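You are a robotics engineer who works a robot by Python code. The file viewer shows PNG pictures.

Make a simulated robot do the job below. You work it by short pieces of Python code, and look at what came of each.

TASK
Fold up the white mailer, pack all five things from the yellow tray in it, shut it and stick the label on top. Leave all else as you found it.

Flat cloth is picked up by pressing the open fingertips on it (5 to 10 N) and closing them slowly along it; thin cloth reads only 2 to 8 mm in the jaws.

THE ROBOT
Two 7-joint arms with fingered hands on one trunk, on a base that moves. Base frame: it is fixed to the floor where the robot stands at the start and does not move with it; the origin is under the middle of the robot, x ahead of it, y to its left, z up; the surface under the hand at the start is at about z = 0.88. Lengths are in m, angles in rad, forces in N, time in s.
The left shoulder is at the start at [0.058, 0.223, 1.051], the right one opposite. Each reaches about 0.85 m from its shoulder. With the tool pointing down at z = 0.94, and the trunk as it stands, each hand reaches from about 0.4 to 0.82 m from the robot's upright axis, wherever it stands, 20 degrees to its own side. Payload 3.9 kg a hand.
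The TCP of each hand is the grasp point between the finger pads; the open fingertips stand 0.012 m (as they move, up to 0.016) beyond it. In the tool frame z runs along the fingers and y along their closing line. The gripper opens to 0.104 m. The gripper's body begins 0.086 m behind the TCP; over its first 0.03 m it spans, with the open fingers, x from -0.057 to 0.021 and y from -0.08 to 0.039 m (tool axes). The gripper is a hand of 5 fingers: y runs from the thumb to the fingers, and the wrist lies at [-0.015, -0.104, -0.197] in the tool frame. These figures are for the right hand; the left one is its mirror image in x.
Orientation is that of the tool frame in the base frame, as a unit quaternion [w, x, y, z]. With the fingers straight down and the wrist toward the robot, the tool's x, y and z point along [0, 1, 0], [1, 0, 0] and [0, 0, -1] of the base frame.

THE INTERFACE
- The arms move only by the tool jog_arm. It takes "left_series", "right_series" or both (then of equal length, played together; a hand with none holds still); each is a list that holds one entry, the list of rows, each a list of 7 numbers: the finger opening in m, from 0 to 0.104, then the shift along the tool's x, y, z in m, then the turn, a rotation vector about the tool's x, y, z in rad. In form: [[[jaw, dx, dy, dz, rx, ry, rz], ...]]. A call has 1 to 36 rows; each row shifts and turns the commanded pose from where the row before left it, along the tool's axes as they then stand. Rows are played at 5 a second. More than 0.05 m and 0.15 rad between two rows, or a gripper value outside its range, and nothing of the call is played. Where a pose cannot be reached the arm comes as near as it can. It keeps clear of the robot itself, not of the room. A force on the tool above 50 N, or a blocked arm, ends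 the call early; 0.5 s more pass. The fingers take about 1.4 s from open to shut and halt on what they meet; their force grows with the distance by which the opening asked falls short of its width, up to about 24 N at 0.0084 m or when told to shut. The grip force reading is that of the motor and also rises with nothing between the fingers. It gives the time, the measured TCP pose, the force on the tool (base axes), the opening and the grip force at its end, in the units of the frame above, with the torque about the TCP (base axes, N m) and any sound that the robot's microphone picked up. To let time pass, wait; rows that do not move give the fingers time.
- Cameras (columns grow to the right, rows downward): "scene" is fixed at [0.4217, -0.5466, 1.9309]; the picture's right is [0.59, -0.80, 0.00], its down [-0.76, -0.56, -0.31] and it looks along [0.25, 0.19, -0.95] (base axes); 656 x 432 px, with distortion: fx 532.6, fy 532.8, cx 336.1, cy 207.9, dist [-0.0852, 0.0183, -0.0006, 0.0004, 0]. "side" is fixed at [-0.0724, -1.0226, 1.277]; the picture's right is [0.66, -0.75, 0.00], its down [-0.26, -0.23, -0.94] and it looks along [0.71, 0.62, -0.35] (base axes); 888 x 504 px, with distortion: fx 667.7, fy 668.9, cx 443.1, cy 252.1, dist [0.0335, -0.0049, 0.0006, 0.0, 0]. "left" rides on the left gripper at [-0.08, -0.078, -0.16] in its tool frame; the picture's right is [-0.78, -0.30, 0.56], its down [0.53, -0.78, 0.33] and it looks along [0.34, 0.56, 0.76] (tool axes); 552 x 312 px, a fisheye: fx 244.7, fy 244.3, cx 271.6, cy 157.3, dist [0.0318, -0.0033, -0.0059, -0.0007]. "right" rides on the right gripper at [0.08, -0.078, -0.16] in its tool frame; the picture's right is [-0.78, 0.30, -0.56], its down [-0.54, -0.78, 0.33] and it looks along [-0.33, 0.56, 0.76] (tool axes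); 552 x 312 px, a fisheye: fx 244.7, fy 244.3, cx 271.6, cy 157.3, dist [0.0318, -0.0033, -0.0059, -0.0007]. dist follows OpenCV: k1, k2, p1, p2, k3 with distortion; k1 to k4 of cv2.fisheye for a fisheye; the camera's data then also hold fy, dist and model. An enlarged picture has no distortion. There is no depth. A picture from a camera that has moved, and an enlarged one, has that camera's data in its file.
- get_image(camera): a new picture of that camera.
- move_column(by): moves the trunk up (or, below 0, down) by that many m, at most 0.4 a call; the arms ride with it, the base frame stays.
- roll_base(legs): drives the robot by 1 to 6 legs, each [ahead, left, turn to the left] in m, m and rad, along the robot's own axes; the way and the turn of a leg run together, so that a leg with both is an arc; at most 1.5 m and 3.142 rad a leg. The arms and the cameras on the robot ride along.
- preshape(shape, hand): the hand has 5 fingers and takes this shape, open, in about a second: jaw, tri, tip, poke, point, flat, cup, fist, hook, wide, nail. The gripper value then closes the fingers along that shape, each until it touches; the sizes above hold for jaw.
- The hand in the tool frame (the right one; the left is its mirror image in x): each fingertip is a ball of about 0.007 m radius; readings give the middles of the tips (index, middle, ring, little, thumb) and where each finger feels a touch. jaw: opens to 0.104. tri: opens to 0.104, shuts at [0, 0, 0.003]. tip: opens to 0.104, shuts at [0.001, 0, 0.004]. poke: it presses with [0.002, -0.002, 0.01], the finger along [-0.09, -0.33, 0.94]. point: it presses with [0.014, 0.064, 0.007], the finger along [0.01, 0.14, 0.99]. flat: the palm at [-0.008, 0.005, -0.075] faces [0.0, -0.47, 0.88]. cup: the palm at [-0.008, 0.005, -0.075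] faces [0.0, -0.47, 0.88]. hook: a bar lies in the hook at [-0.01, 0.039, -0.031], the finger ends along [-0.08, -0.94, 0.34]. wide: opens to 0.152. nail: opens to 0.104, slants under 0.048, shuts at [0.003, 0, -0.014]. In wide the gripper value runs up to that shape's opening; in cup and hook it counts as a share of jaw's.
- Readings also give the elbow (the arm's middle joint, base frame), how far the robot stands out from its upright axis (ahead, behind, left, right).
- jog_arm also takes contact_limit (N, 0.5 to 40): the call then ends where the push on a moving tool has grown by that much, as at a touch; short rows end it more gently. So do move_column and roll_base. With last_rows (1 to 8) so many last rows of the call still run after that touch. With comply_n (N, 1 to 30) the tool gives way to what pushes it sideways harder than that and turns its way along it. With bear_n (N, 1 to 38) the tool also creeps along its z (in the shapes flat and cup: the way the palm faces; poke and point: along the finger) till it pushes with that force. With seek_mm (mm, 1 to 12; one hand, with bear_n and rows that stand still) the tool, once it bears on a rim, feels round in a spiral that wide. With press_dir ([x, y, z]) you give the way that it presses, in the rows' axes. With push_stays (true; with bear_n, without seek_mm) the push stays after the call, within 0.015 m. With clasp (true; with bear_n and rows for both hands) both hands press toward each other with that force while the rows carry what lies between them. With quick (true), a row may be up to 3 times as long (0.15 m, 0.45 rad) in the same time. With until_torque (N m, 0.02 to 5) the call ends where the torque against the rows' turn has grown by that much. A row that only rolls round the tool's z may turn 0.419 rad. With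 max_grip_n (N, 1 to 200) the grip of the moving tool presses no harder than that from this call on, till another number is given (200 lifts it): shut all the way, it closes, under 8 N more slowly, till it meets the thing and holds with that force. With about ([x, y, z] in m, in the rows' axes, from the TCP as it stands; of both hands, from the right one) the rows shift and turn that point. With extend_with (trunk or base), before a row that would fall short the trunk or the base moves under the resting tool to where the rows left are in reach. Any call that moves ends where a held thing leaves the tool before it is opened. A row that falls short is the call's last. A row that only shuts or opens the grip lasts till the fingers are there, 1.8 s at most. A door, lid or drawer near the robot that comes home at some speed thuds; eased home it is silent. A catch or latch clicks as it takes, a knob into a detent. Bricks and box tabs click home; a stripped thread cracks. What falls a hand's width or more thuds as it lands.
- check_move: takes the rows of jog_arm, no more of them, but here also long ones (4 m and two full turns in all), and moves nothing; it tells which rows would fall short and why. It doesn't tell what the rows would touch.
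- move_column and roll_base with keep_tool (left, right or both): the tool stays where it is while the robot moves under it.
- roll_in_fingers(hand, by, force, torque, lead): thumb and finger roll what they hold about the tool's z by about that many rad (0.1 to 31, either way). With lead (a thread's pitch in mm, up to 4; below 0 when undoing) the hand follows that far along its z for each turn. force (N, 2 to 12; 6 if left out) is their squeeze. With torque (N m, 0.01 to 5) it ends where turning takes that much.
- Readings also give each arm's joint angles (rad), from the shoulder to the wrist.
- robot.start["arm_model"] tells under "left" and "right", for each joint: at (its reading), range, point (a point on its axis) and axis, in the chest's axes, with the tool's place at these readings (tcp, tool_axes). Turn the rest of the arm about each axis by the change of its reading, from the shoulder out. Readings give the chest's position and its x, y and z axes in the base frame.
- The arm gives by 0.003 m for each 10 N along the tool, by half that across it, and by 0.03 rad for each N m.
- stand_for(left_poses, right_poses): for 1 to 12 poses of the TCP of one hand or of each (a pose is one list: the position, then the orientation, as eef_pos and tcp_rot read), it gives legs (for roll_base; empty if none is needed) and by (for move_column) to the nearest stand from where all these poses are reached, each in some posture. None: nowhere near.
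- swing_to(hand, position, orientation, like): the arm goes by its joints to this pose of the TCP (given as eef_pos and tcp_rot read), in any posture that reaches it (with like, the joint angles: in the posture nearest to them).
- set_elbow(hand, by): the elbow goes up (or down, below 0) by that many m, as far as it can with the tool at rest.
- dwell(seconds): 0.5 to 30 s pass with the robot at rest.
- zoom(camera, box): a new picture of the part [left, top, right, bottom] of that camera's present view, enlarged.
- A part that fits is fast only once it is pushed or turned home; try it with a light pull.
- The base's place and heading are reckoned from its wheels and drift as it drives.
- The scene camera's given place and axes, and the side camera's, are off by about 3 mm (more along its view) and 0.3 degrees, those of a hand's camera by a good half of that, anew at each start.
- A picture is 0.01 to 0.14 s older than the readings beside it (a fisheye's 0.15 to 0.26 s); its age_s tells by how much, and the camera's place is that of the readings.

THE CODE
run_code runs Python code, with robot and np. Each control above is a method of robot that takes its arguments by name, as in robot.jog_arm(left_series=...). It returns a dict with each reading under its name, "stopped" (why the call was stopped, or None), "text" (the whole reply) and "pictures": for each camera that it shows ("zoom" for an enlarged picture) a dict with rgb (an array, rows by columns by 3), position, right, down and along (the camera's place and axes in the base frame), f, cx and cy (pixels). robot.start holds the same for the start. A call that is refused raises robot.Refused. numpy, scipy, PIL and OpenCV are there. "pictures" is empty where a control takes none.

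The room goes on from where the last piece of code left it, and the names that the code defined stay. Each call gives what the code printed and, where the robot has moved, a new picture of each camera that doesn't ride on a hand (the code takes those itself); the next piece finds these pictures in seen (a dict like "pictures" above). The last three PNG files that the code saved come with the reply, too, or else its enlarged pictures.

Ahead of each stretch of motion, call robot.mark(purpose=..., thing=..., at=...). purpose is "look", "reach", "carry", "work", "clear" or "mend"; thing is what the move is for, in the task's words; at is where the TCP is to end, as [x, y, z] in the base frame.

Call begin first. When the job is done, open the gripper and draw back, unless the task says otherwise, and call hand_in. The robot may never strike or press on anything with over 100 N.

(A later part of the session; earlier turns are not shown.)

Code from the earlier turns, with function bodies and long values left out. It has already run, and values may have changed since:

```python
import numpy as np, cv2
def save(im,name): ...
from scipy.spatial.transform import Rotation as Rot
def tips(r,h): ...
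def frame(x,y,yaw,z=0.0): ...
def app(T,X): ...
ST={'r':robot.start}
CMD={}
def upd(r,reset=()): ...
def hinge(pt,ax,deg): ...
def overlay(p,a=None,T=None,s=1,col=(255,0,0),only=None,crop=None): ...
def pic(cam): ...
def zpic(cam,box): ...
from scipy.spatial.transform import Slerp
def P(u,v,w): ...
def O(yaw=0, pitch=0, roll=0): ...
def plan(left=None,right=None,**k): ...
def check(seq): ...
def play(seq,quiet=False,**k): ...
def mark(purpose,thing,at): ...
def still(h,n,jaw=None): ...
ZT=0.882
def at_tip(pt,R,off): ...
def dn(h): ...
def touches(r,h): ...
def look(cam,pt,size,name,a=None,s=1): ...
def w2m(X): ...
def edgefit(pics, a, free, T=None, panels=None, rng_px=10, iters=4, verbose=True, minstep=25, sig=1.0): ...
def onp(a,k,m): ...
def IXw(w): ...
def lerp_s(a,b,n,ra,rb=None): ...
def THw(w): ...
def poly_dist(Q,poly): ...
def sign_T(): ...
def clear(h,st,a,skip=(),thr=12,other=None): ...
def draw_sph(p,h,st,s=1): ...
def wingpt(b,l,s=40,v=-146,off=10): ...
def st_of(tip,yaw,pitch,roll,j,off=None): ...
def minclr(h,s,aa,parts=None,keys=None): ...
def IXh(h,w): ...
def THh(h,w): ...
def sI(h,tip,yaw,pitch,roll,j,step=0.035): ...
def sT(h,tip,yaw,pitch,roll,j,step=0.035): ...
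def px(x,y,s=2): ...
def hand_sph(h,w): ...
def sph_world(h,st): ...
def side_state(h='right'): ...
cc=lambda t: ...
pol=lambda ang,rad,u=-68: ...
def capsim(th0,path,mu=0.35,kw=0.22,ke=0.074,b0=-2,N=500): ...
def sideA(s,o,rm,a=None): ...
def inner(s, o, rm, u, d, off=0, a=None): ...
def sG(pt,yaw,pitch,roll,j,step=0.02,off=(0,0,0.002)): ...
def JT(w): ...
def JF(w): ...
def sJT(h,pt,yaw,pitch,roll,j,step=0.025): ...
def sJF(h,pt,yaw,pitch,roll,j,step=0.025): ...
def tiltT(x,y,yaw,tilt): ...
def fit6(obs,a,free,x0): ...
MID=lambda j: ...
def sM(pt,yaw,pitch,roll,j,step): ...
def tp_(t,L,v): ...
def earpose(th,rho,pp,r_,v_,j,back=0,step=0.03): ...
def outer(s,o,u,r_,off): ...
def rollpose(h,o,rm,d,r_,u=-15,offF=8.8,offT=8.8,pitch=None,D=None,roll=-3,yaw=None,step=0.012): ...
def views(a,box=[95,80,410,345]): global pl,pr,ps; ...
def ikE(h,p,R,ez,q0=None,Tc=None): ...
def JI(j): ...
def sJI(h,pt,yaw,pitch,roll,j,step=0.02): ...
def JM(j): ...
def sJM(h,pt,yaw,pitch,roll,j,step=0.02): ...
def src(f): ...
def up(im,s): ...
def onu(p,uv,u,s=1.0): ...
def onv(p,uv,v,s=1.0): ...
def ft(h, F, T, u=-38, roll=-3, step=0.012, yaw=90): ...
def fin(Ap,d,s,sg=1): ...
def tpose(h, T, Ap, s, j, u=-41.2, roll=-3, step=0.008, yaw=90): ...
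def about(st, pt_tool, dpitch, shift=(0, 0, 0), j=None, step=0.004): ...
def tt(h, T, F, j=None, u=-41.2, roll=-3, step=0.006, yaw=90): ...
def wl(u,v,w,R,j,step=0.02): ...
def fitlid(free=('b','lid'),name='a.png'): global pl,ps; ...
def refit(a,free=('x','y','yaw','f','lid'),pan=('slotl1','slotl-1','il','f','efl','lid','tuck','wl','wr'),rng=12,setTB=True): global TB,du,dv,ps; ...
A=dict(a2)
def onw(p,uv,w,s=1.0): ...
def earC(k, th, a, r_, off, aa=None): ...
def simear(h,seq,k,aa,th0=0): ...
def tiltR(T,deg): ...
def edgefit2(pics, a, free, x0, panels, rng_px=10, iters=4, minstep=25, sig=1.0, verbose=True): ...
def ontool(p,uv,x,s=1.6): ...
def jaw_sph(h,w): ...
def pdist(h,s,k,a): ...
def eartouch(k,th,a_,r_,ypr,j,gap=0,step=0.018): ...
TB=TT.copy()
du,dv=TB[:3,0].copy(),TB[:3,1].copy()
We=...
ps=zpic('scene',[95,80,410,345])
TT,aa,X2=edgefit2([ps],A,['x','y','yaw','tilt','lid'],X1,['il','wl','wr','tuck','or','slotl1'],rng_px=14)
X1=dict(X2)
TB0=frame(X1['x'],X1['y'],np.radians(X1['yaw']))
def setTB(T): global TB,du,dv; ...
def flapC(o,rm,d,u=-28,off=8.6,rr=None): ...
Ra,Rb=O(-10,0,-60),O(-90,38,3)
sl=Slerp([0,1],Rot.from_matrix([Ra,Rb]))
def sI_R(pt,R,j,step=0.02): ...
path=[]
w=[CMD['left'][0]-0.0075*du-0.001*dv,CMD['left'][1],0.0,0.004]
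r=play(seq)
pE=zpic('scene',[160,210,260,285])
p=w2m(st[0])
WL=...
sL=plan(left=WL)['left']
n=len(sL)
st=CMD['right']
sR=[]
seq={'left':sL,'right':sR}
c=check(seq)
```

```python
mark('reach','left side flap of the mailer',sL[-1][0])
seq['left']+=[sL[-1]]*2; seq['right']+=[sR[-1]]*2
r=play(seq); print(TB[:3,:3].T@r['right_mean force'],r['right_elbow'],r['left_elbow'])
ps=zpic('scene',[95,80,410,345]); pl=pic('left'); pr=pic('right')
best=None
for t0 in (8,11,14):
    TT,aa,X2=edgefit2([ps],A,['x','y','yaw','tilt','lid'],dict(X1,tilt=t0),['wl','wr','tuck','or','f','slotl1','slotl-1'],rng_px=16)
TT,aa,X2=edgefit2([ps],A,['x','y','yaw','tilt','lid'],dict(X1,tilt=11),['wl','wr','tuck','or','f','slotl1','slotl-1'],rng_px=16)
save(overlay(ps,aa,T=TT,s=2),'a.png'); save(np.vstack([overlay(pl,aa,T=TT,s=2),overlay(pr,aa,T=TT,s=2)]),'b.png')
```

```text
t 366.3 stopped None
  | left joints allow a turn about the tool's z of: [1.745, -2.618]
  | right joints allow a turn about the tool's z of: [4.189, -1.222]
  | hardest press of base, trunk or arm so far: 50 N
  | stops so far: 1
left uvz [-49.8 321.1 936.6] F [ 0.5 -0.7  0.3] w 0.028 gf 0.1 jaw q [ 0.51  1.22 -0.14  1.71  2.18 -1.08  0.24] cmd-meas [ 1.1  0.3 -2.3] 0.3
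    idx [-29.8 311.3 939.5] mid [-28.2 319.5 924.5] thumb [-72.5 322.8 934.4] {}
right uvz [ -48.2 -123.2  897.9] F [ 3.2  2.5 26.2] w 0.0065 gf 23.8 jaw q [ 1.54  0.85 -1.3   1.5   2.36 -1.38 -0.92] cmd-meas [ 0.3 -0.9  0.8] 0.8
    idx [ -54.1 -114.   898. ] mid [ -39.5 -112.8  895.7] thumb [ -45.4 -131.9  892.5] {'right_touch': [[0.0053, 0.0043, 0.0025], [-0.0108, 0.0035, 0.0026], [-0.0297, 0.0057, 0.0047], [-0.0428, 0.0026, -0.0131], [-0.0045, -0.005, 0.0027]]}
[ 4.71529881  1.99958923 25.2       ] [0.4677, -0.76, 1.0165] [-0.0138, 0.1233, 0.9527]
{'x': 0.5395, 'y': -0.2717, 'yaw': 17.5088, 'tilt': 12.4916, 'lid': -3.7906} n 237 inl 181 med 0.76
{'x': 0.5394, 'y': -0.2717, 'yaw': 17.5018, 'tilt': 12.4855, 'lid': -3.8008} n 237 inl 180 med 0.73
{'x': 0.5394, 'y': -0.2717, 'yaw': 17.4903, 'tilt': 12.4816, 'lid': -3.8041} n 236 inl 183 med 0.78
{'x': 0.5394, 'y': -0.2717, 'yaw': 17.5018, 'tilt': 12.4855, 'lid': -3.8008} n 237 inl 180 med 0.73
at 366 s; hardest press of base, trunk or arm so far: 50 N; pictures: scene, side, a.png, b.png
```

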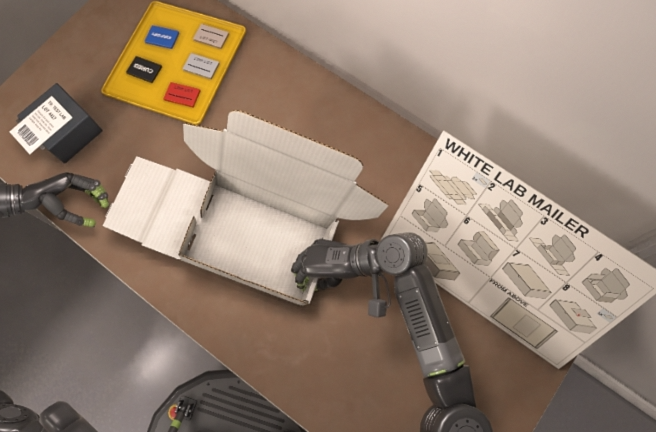

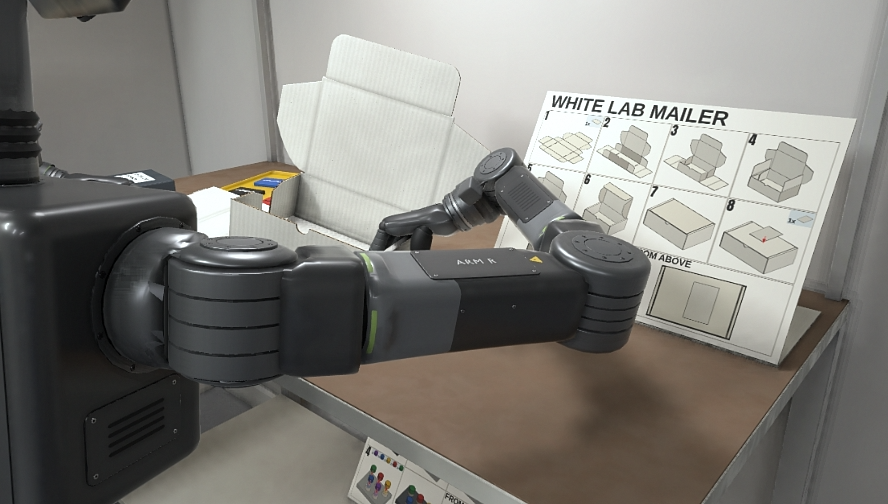

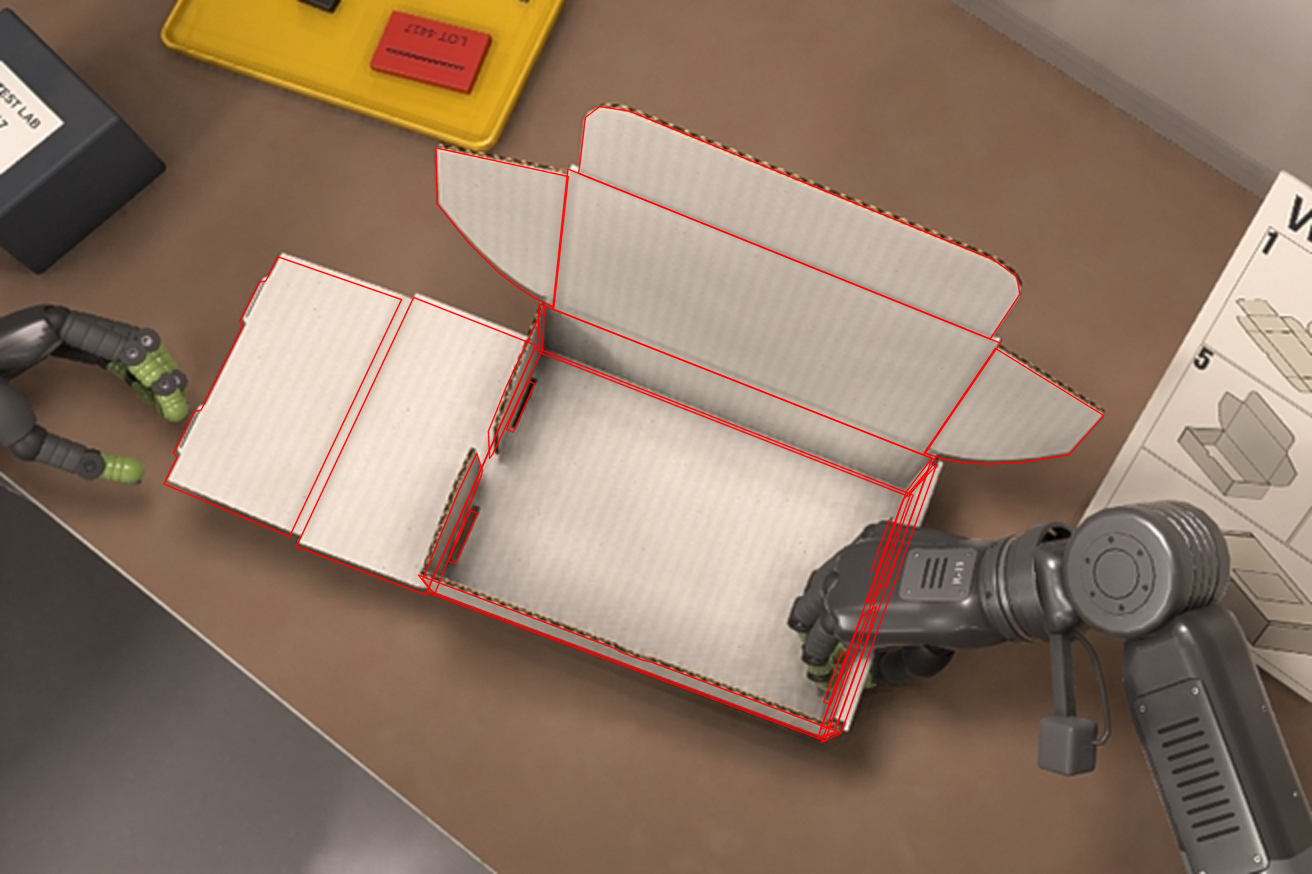

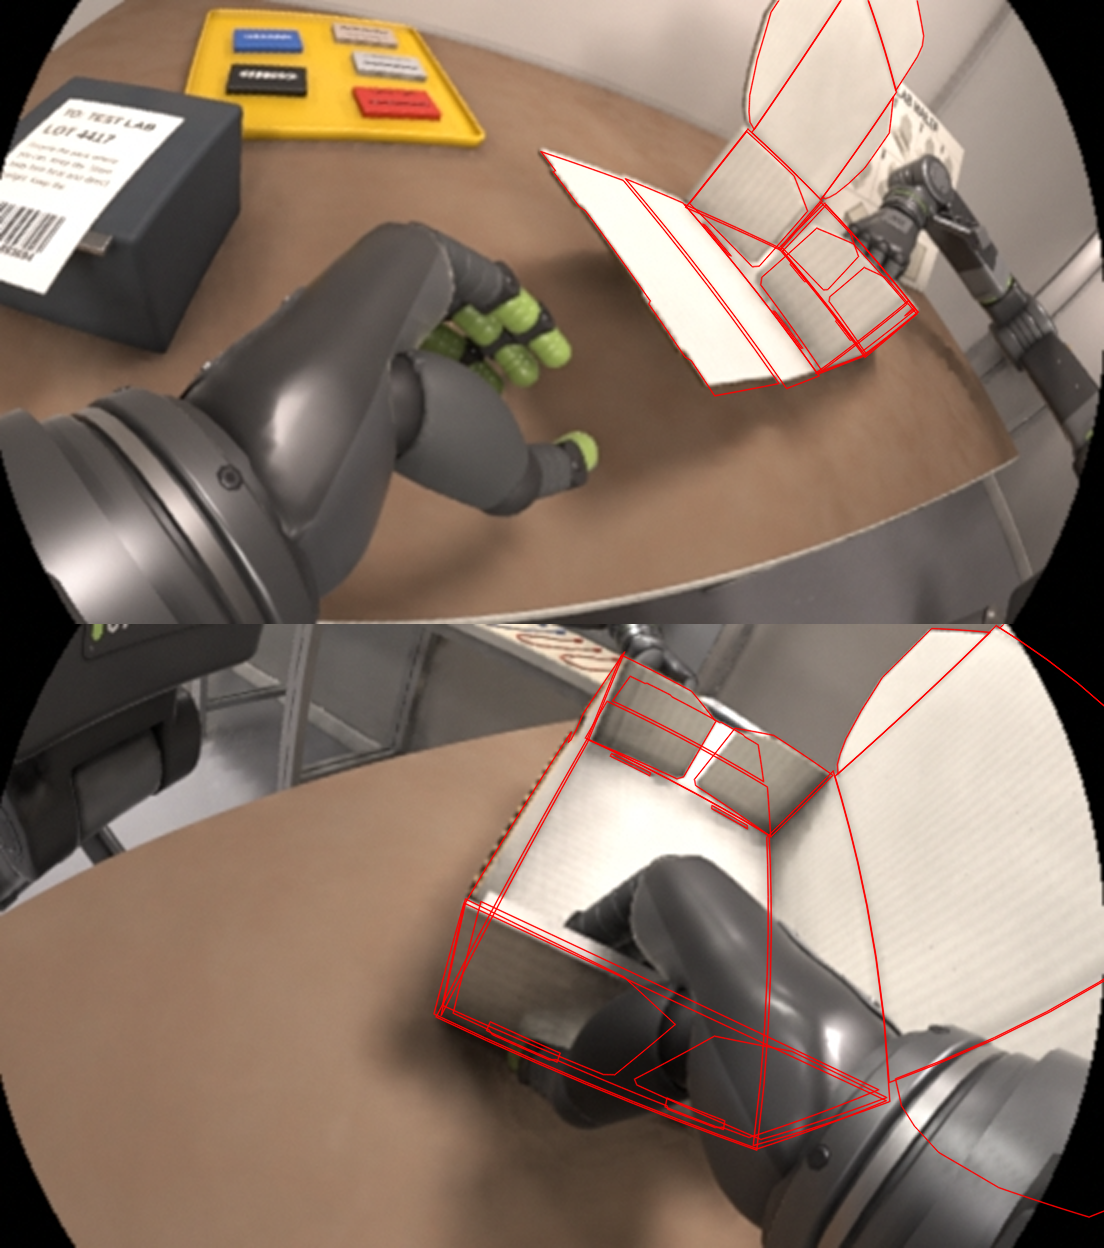

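```python
X1=dict(X2); A.update(aa); A['efl']=84; TB0=frame(X1['x'],X1['y'],np.radians(X1['yaw'])); setTB(TB0)
upd(ST['r'],['left','right']); CMD['left'][2]=0.03; CMD['right'][2]=0.0
Ra,Rb=O(-10,0,-60),O(-90,38,3); sl=Slerp([0,1],Rot.from_matrix([Ra,Rb]))
W=[sI_R(P(-12,272,55),Ra,0.03,0.018),sI_R(P(-8,251,61),Ra,0.03,0.01)]
setTB(tiltR(TB0,X1['tilt'])); print([round(pdist('left',w,'il',A),1) for w in W]); setTB(TB0)
seq=plan(left=W); mark('reach','left side flap of the mailer',W[-1][0]); seq['left']+=[seq['left'][-1]]
r=play(seq); print(touches(r,'left'))
# right hand: unload and open
CMD['right'][0]=CMD['right'][0]+np.array([0,0,-0.0096])
st=CMD['right']; mark('clear','right side wall of the mailer',st[0]+np.array([0,0,0.1]))
o1=[st[0]+np.array([0,0,0.006]),st[1],0.0]; o2=[st[0]+np.array([0,0,0.0115]),st[1],0.035]
r=play({'right':[o1,o2,o2,o2]}); print(touches(r,'left'),touches(r,'right'))
pB=look('right',P(-75,-135,70),50,'a.png',s=1.6)
ps=zpic('scene',[95,80,410,345]); TT,aa,X2=edgefit2([ps],A,['x','y','yaw','tilt','lid'],X1,['wl','wr','tuck','f','slotl1','slotl-1'],rng_px=16); save(overlay(ps,aa,T=TT,s=2),'b.png')
```

```text
[np.float64(15.2), np.float64(-0.5)]
t 367.7 stopped None
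  | left joints allow a turn about the tool's z of: [1.92, -2.793]
  | hardest press of base, trunk or arm so far: 50 N
  | stops so far: 1
left uvz [-29.4 261.3 938.7] F [-0.1  0.4  0.1] w 0.028 gf 0.0 jaw q [ 0.68  1.13 -0.31  1.8   2.02 -1.    0.42] cmd-meas [ 0.7 -1.   0.6] 0.3
    idx [ -9.5 251.5 941.6] mid [ -7.8 259.7 926.6] thumb [-52.2 263.1 936.5] {}
{}
t 369.0 stopped None
  | right joints allow a turn about the tool's z of: [4.189, -1.047]
  | hardest press of base, trunk or arm so far: 50 N
  | stops so far: 1
right uvz [ -47.2 -126.2  901.5] F [-0.3 -0.2 10.8] w 0.0306 gf 0.0 jaw q [ 1.54  0.84 -1.3   1.49  2.37 -1.41 -0.9 ] cmd-meas [ 2.1  2.6 -1.7] 2.6
    idx [ -53.4 -103.9  905.2] mid [ -38.6 -102.5  900.3] thumb [ -47.  -149.5  892.2] {}
{} {}
{'x': 0.5379, 'y': -0.2737, 'yaw': 18.3079, 'tilt': 12.7663, 'lid': -3.8888} n 200 inl 170 med 0.64
at 369 s; hardest press of base, trunk or arm so far: 50 N; pictures: scene, side, a.png, b.png
```

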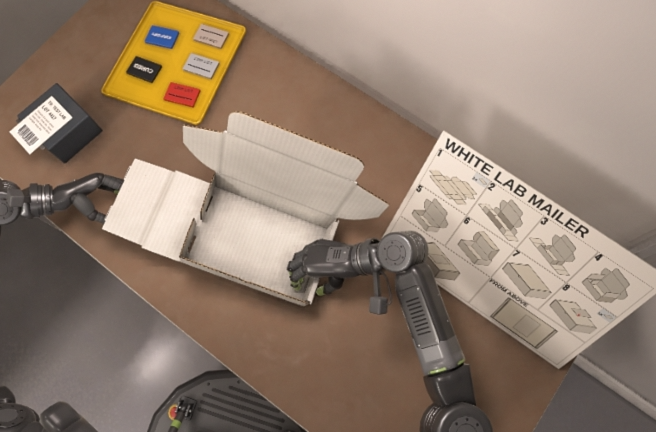

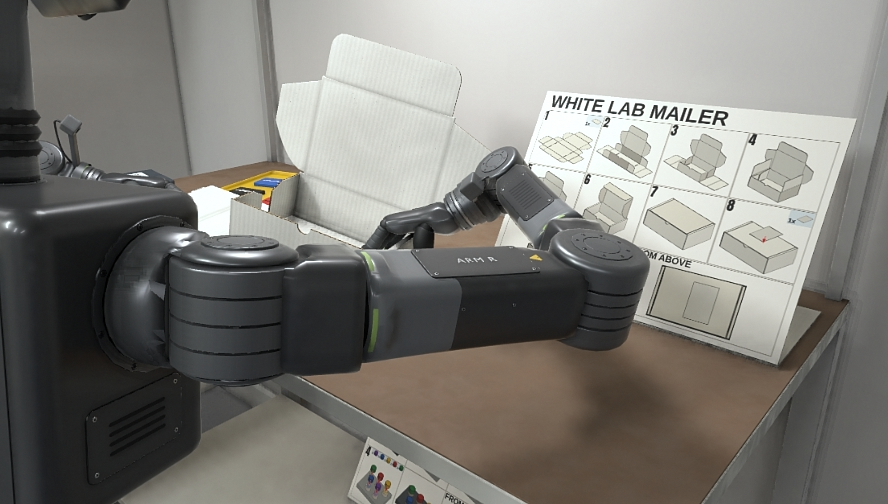

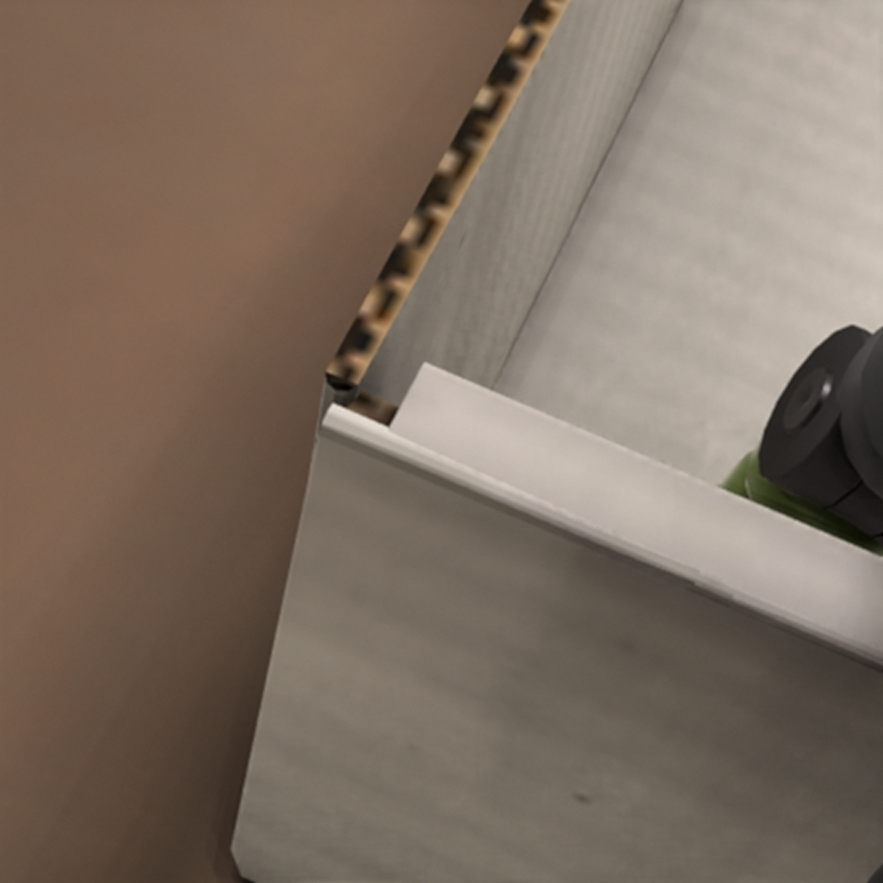

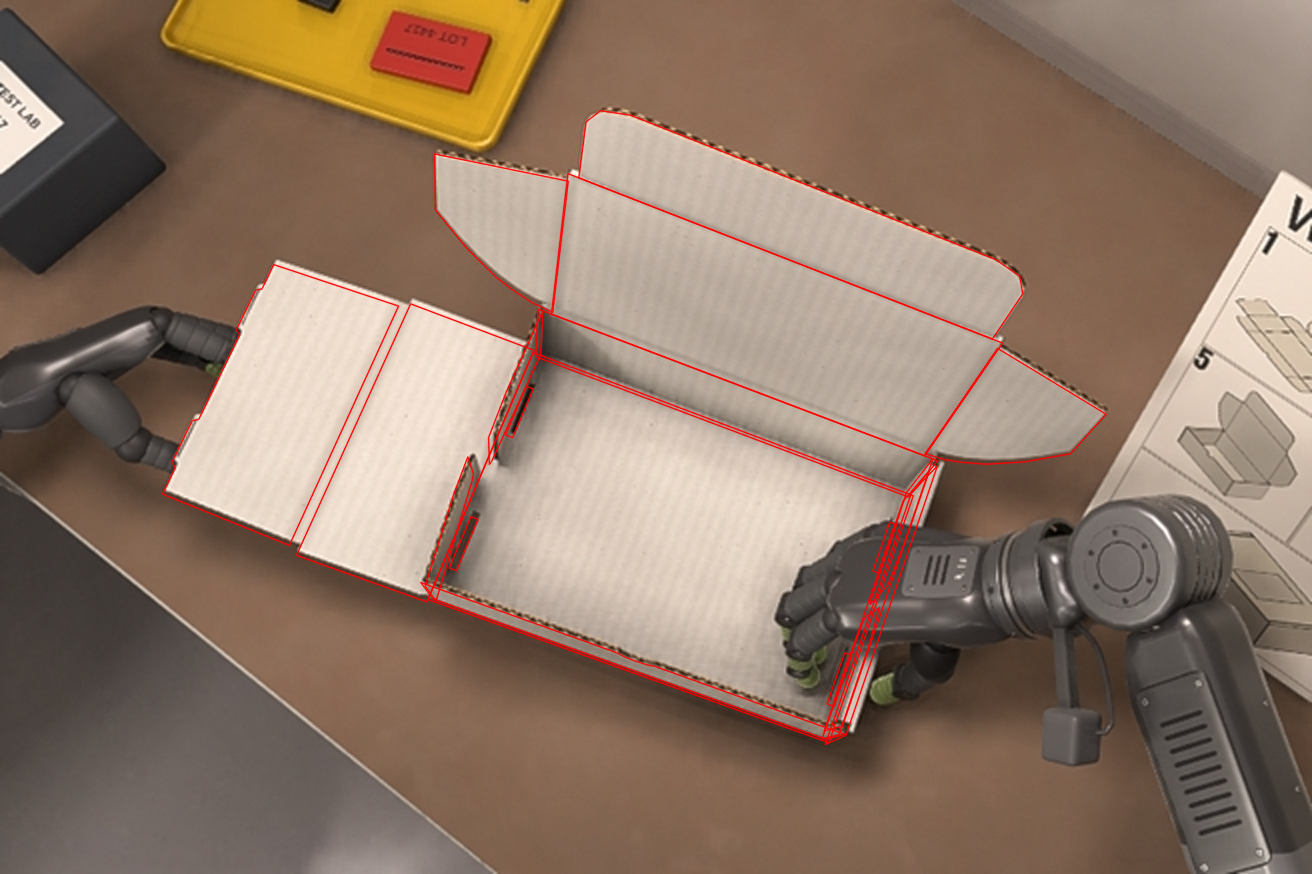

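```python
X1=dict(X2); TB0=frame(X1['x'],X1['y'],np.radians(X1['yaw'])); setTB(TB0)
st=CMD['right']; p=w2m(st[0]); print(p)
Rr=O(90,1.5,-2); jr=0.06
W=[[P(p[0]+4,p[1]-5,50),O(90,13,12),0.04,0.018],[P(p[0]+10,p[1]-8,98),O(90,8,6),0.045,0.028],[P(-28,-95,112),O(90,4,2),0.055,0.03],[P(-20,-45,85),Rr,jr,0.035],[P(-20,-40,42),Rr,jr,0.025]]
seq=plan(right=W); c=check(seq); assert 'every row' in c['text']
setTB(tiltR(TB0,12)); aa=dict(A); aa['or']=87
print([(i,{k:x for k,x in minclr('right',s,aa).items() if x<9}) for i,s in enumerate(seq['right'])]); setTB(TB0)
```

```text
[ -44.69776667 -121.50007557   17.8       ]
9 rows; every row is in reach
right fingertips at the last pose, as now bent (base frame): [[0.518, -0.3, 0.914], [0.533, -0.295, 0.913], [0.548, -0.29, 0.917], [0.563, -0.283, 0.928], [0.539, -0.344, 0.914]]
[(0, {'or': 7}), (1, {'or': 6}), (2, {'or': 2}), (3, {}), (4, {}), (5, {}), (6, {}), (7, {}), (8, {'base': 5})]
at 369 s; hardest press of base, trunk or arm so far: 50 N; pictures: scene, side
```

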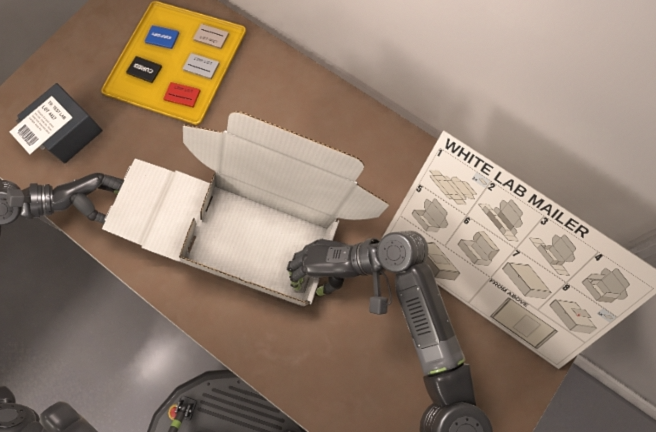

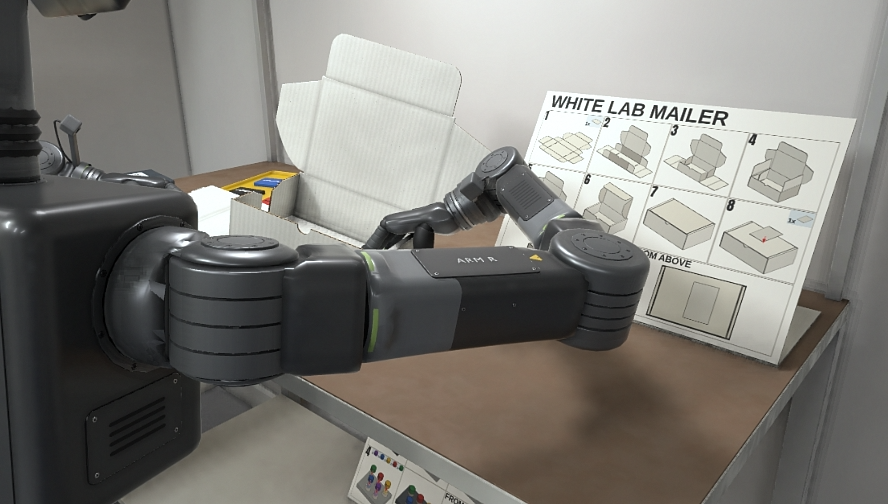

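```python
W=[[P(p[0]+4,p[1]-9,50),O(90,13,12),0.044,0.018],[P(p[0]+10,p[1]-17,100),O(90,8,6),0.05,0.028],[P(-28,-95,116),O(90,4,2),0.055,0.03],[P(-20,-45,85),Rr,jr,0.035],[P(-20,-40,45),Rr,jr,0.025]]
seq=plan(right=W)
setTB(tiltR(TB0,12)); print([(i,{k:x for k,x in minclr('right',s,aa).items() if x<9}) for i,s in enumerate(seq['right'])]); setTB(TB0)
mark('reach','floor of the mailer',W[-1][0])
r=play(seq); print(touches(r,'left'),touches(r,'right'))
ps=zpic('scene',[95,80,410,345]); 
for t0 in (8,12): TT,aa,X2=edgefit2([ps],A,['x','y','yaw','tilt','lid'],dict(X1,tilt=t0),['wl','wr','tuck','f','slotl1','slotl-1'],rng_px=18)
save(overlay(ps,aa,T=TT,s=2),'b.png'); pl=pic('left'); save(overlay(pl,aa,T=TT,s=2),'a.png')
```

```text
[(0, {}), (1, {}), (2, {}), (3, {}), (4, {}), (5, {}), (6, {}), (7, {}), (8, {'base': 8})]
t 371.8 stopped None
  | right joints allow a turn about the tool's z of: [3.84, -2.269]
  | hardest press of base, trunk or arm so far: 50 N
  | stops so far: 1
right uvz [-22.  -41.7 919.3] F [-0.3  0.2  0.3] w 0.0584 gf 0.1 jaw q [ 1.75  0.67 -1.4   1.66  1.99 -1.21 -0.6 ] cmd-meas [2.  1.7 7.7] 4.2
    idx [-28.3  -4.7 915.7] mid [-12.3  -4.4 915.3] thumb [-21.7 -79.  915.9] {}
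{} {}
{'x': 0.5406, 'y': -0.28, 'yaw': 18.0619, 'tilt': 9.7366, 'lid': -3.8386} n 190 inl 160 med 0.39
{'x': 0.5406, 'y': -0.28, 'yaw': 18.0568, 'tilt': 9.7251, 'lid': -3.8443} n 190 inl 159 med 0.4
at 372 s; hardest press of base, trunk or arm so far: 50 N; pictures: scene, side, b.png, a.png
```

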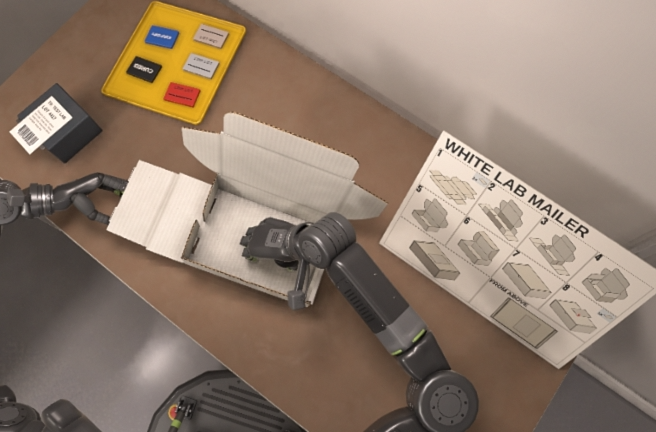

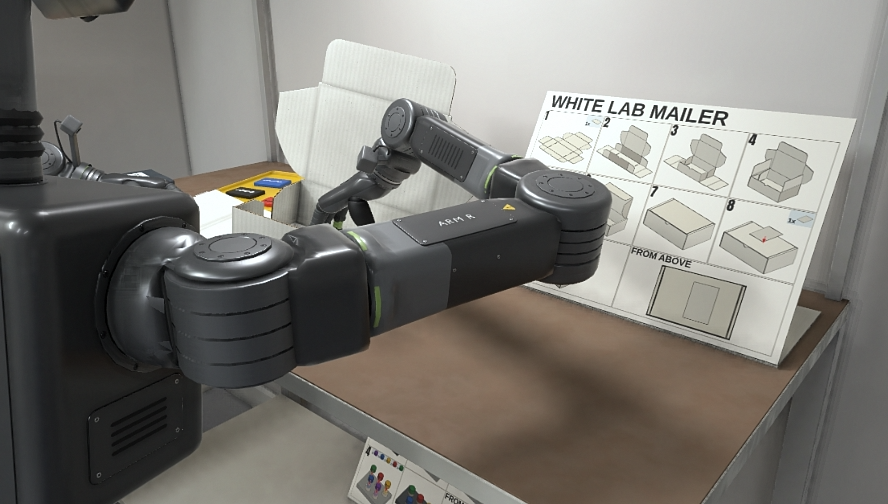

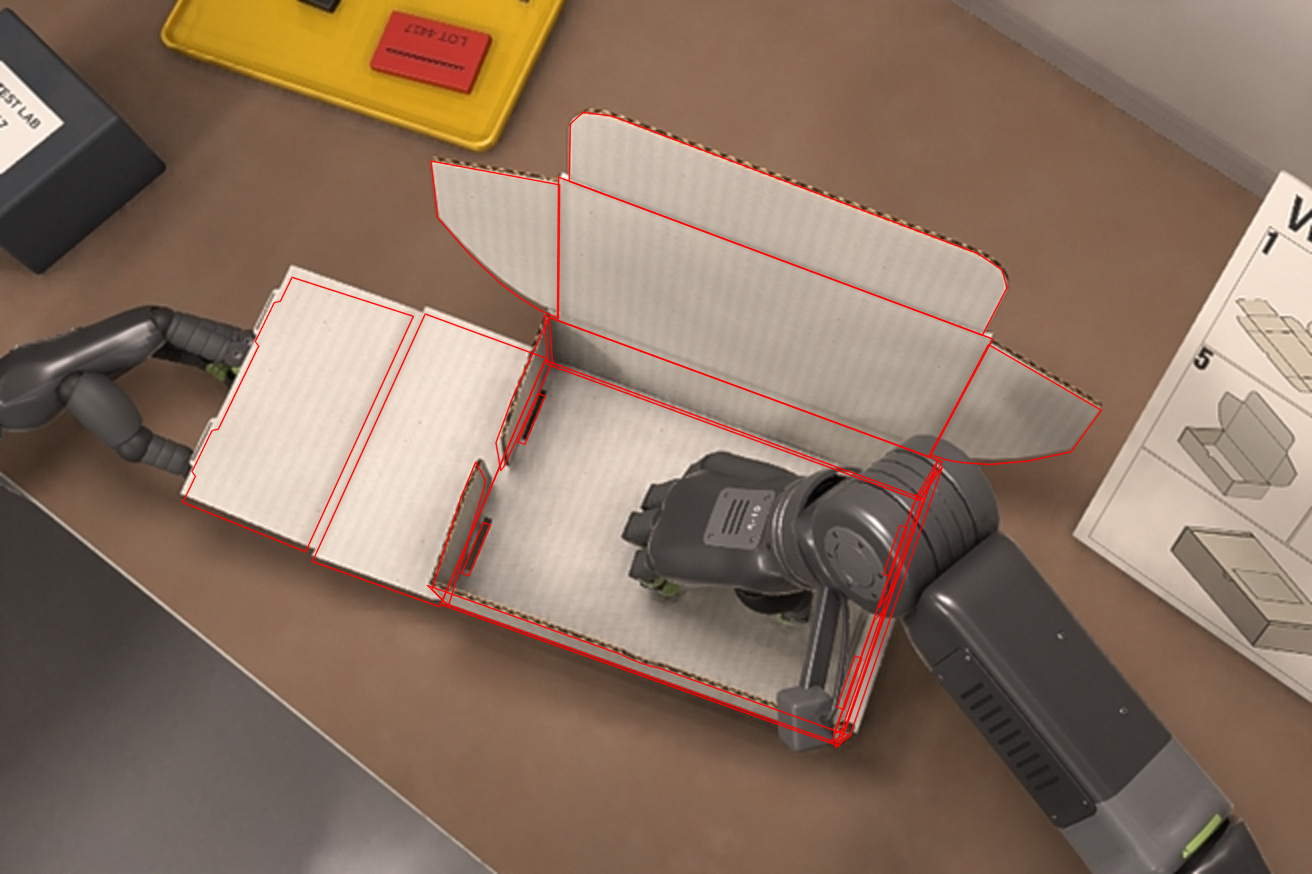

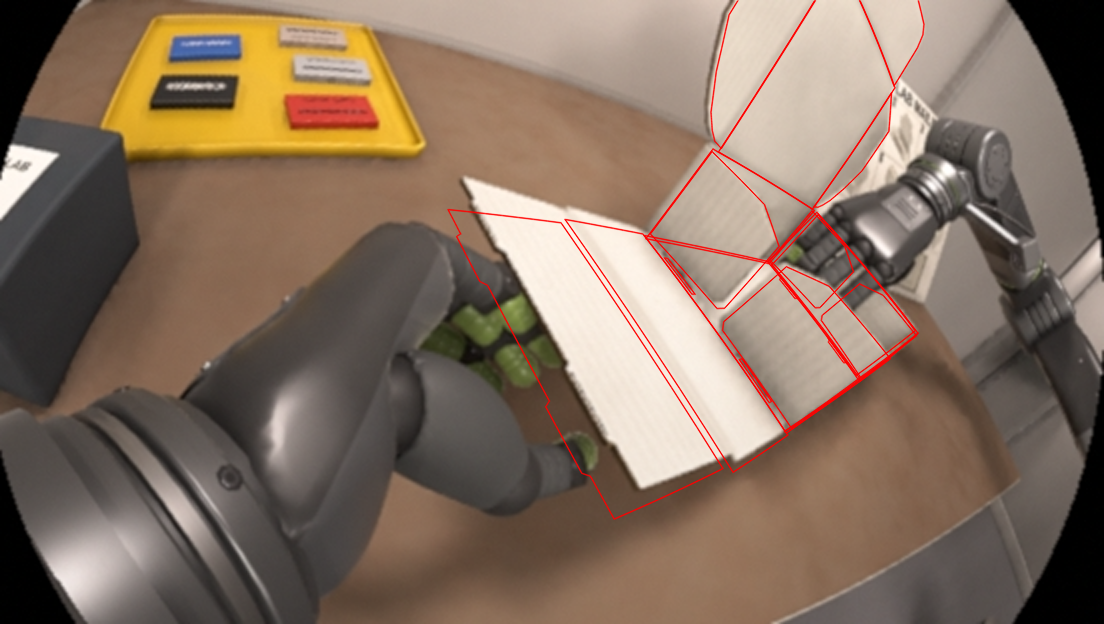

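```python
X1=dict(X2); TB0=frame(X1['x'],X1['y'],np.radians(X1['yaw'])); setTB(TB0)
upd(ST['r'],['left','right']); CMD['left'][2]=0.03; CMD['right'][2]=jr
Ra,Rb=O(-10,0,-60),O(-90,38,3); sl=Slerp([0,1],Rot.from_matrix([Ra,Rb])); Rr=O(90,1.5,-2)
c,aa_=flapC(28,0,53,u=-10); print(w2m(c),w2m(tips(ST['r'],'left')[0]))
seq=plan(left=[sI_R(c,Ra,0.03,0.004)],right=[[P(-20,-37,13),Rr,jr,0.005]])
mark('work','left side flap of the mailer',seq['left'][-1][0])
r=play(seq); print(touches(r,'left'),touches(r,'right'))
r=play(still('right',5),bear_n=20,press_dir=dn('right'),push_stays=True); print(touches(r,'left'),touches(r,'right'),TB[:3,:3].T@r['left_mean force'])
ps=zpic('scene',[95,80,410,345]); TT,aa,X2=edgefit2([ps],A,['x','y','yaw','tilt','lid'],dict(X1,tilt=0),['wl','wr','tuck','f','slotl1','slotl-1'],rng_px=18)
aa['ol']=28; pl=pic('left')
_,aa=edgefit([ps],dict(aa,il=0),['ol','il'],T=TT,panels=['il','ol'],rng_px=14)
save(overlay(ps,aa,T=TT,s=2),'b.png'); save(overlay(pl,aa,T=TT,s=2),'a.png')
```

```text
[-10.         251.88422325  55.69372637] [ -4.47867727 259.48626497  59.2679739 ]
t 374.1 stopped None
  | left joints allow a turn about the tool's z of: [1.92, -2.967]
  | right joints allow a turn about the tool's z of: [3.316, -2.443]
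  | hardest press of base, trunk or arm so far: 50 N
  | stops so far: 1
left uvz [-30.3 261.9 933.9] F [ 0.8  0.5 -0.5] w 0.0285 gf 0.1 jaw q [ 0.64  1.15 -0.3   1.86  2.01 -0.95  0.44] cmd-meas [-0.3 -0.7  0.1] 0.2
    idx [ -9.3 252.1 936.4] mid [ -8.7 260.4 921.8] thumb [-53.1 263.8 931.7] {'left_touch': [[-0.0139, 0.0337, -0.0196], None, None, None, None]}
right uvz [-20.8 -37.1 896.7] F [0.3 0.1 1.9] w 0.0596 gf 0.0 jaw q [ 1.71  0.71 -1.41  1.73  1.91 -1.12 -0.6 ] cmd-meas [ 0.8  0.1 -1.7] 0.1
    idx [-2.670e+01  1.000e-01  8.931e+02] mid [-9.700e+00  7.000e-01  8.944e+02] thumb [-20.4 -74.4 892.9] {'right_touch': [[0.0094, 0.0395, 0.0122], None, None, None, None]}
{'idx': [4.6, 265.9, 73.7]} {'idx': [-29.9, 2.8, 3.3]}
t 375.8 stopped None
  | right joints allow a turn about the tool's z of: [3.316, -2.443]
  | hardest press of base, trunk or arm so far: 50 N
  | stops so far: 1
right uvz [-20.2 -35.4 895.7] F [ 0.1  0.7 22.5] w 0.0614 gf 0.0 jaw q [ 1.71  0.7  -1.42  1.72  1.89 -1.13 -0.59] cmd-meas [0. 0. 0.] 0.0
    idx [-25.9   1.7 891.3] mid [ -8.9   2.3 892.7] thumb [-19.3 -73.7 892.7] {'right_touch': [[0.01, 0.0396, 0.0114], None, None, None, [0.0032, -0.0427, 0.0105]]}
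{'idx': [-0.4, 260.7, 71.6]} {'idx': [-29.7, 4.3, 2.1], 'th': [-23.1, -78.0, 2.8]} [ 0.41788112  0.41070107 -1.02      ]
{'x': 0.5413, 'y': -0.2814, 'yaw': 18.9043, 'tilt': 0.1238, 'lid': -3.3773} n 180 inl 148 med 0.4
{'ol': 29.1609, 'il': 14.7832} n 70 inl 63 med 0.62
at 376 s; hardest press of base, trunk or arm so far: 50 N; pictures: scene, side, b.png, a.png
```

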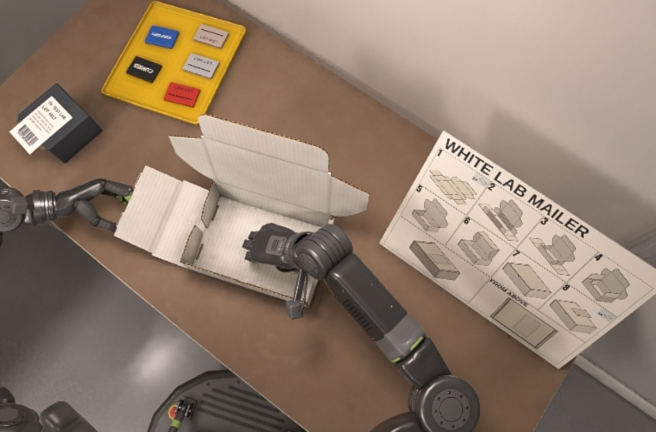

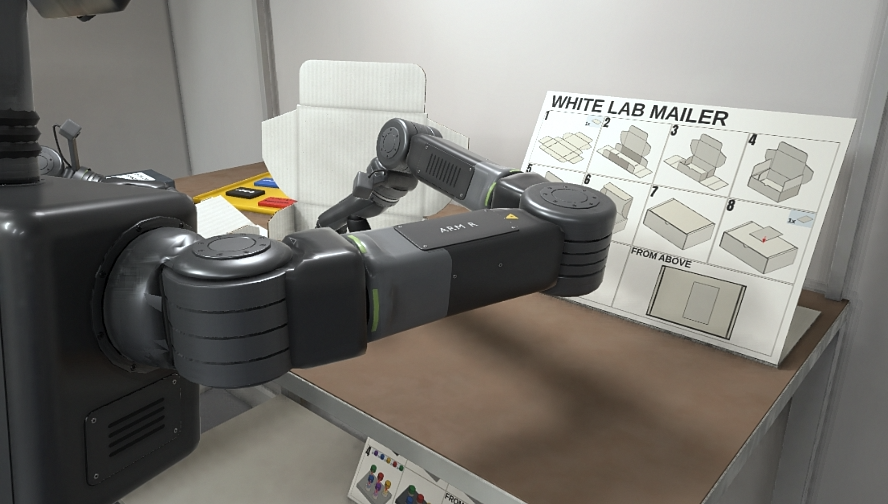

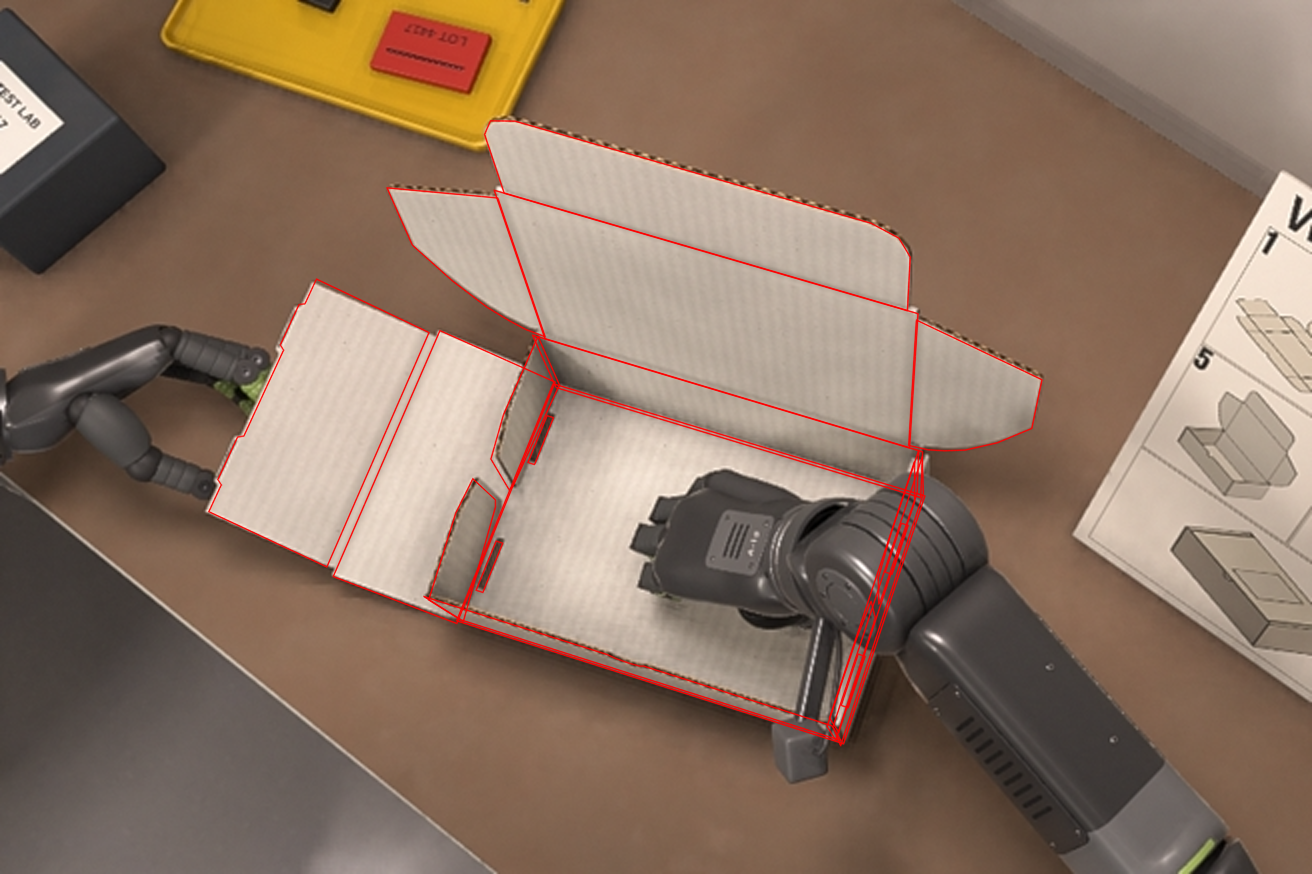

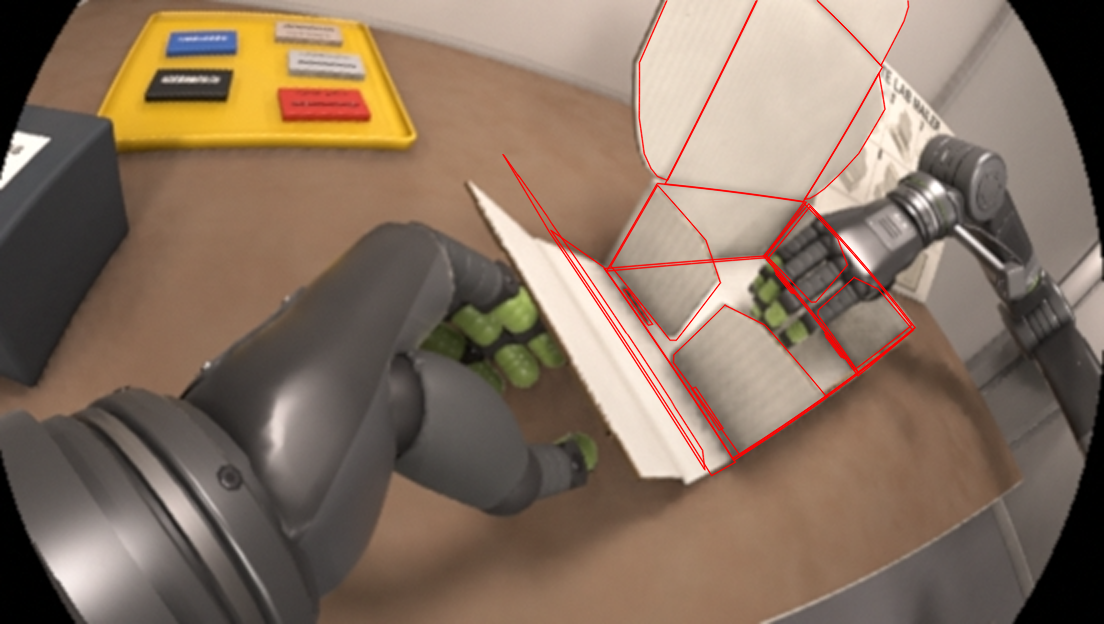

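```python
X1=dict(X2,tilt=0); TB0=frame(X1['x'],X1['y'],np.radians(X1['yaw'])); setTB(TB0); A.update(aa)
pl=zpic('left',[210,70,400,260])
for o0,i0 in ((22,20),(15,30),(26,8)):
    _,a3=edgefit([ps,pl],dict(A,ol=o0,il=i0,rl=0),['ol','il'],panels=['il','ol'],rng_px=16)
_,a3=edgefit([ps,pl],dict(A,ol=22,il=20,rl=0),['ol','il','rl'],panels=['il','ol'],rng_px=16)
save(overlay(ps,a3,s=2),'b.png'); save(overlay(pl,a3,s=2),'a.png'); pH=look('side',P(0,200,40),60,'c.png',a=a3); print(touches(ST['r'],'left'))
```

```text
{'ol': 23.4019, 'il': 15.7679} n 104 inl 79 med 1.16
{'ol': 23.4121, 'il': 11.8665} n 124 inl 73 med 1.16
{'ol': 23.3592, 'il': 11.9937} n 124 inl 73 med 1.16
{'ol': 23.4855, 'il': 23.9812, 'rl': -7.6909} n 104 inl 78 med 1.16
{'idx': [3.2, 262.2, 71.6]}
at 376 s; hardest press of base, trunk or arm so far: 50 N; pictures: b.png, a.png, c.png
```

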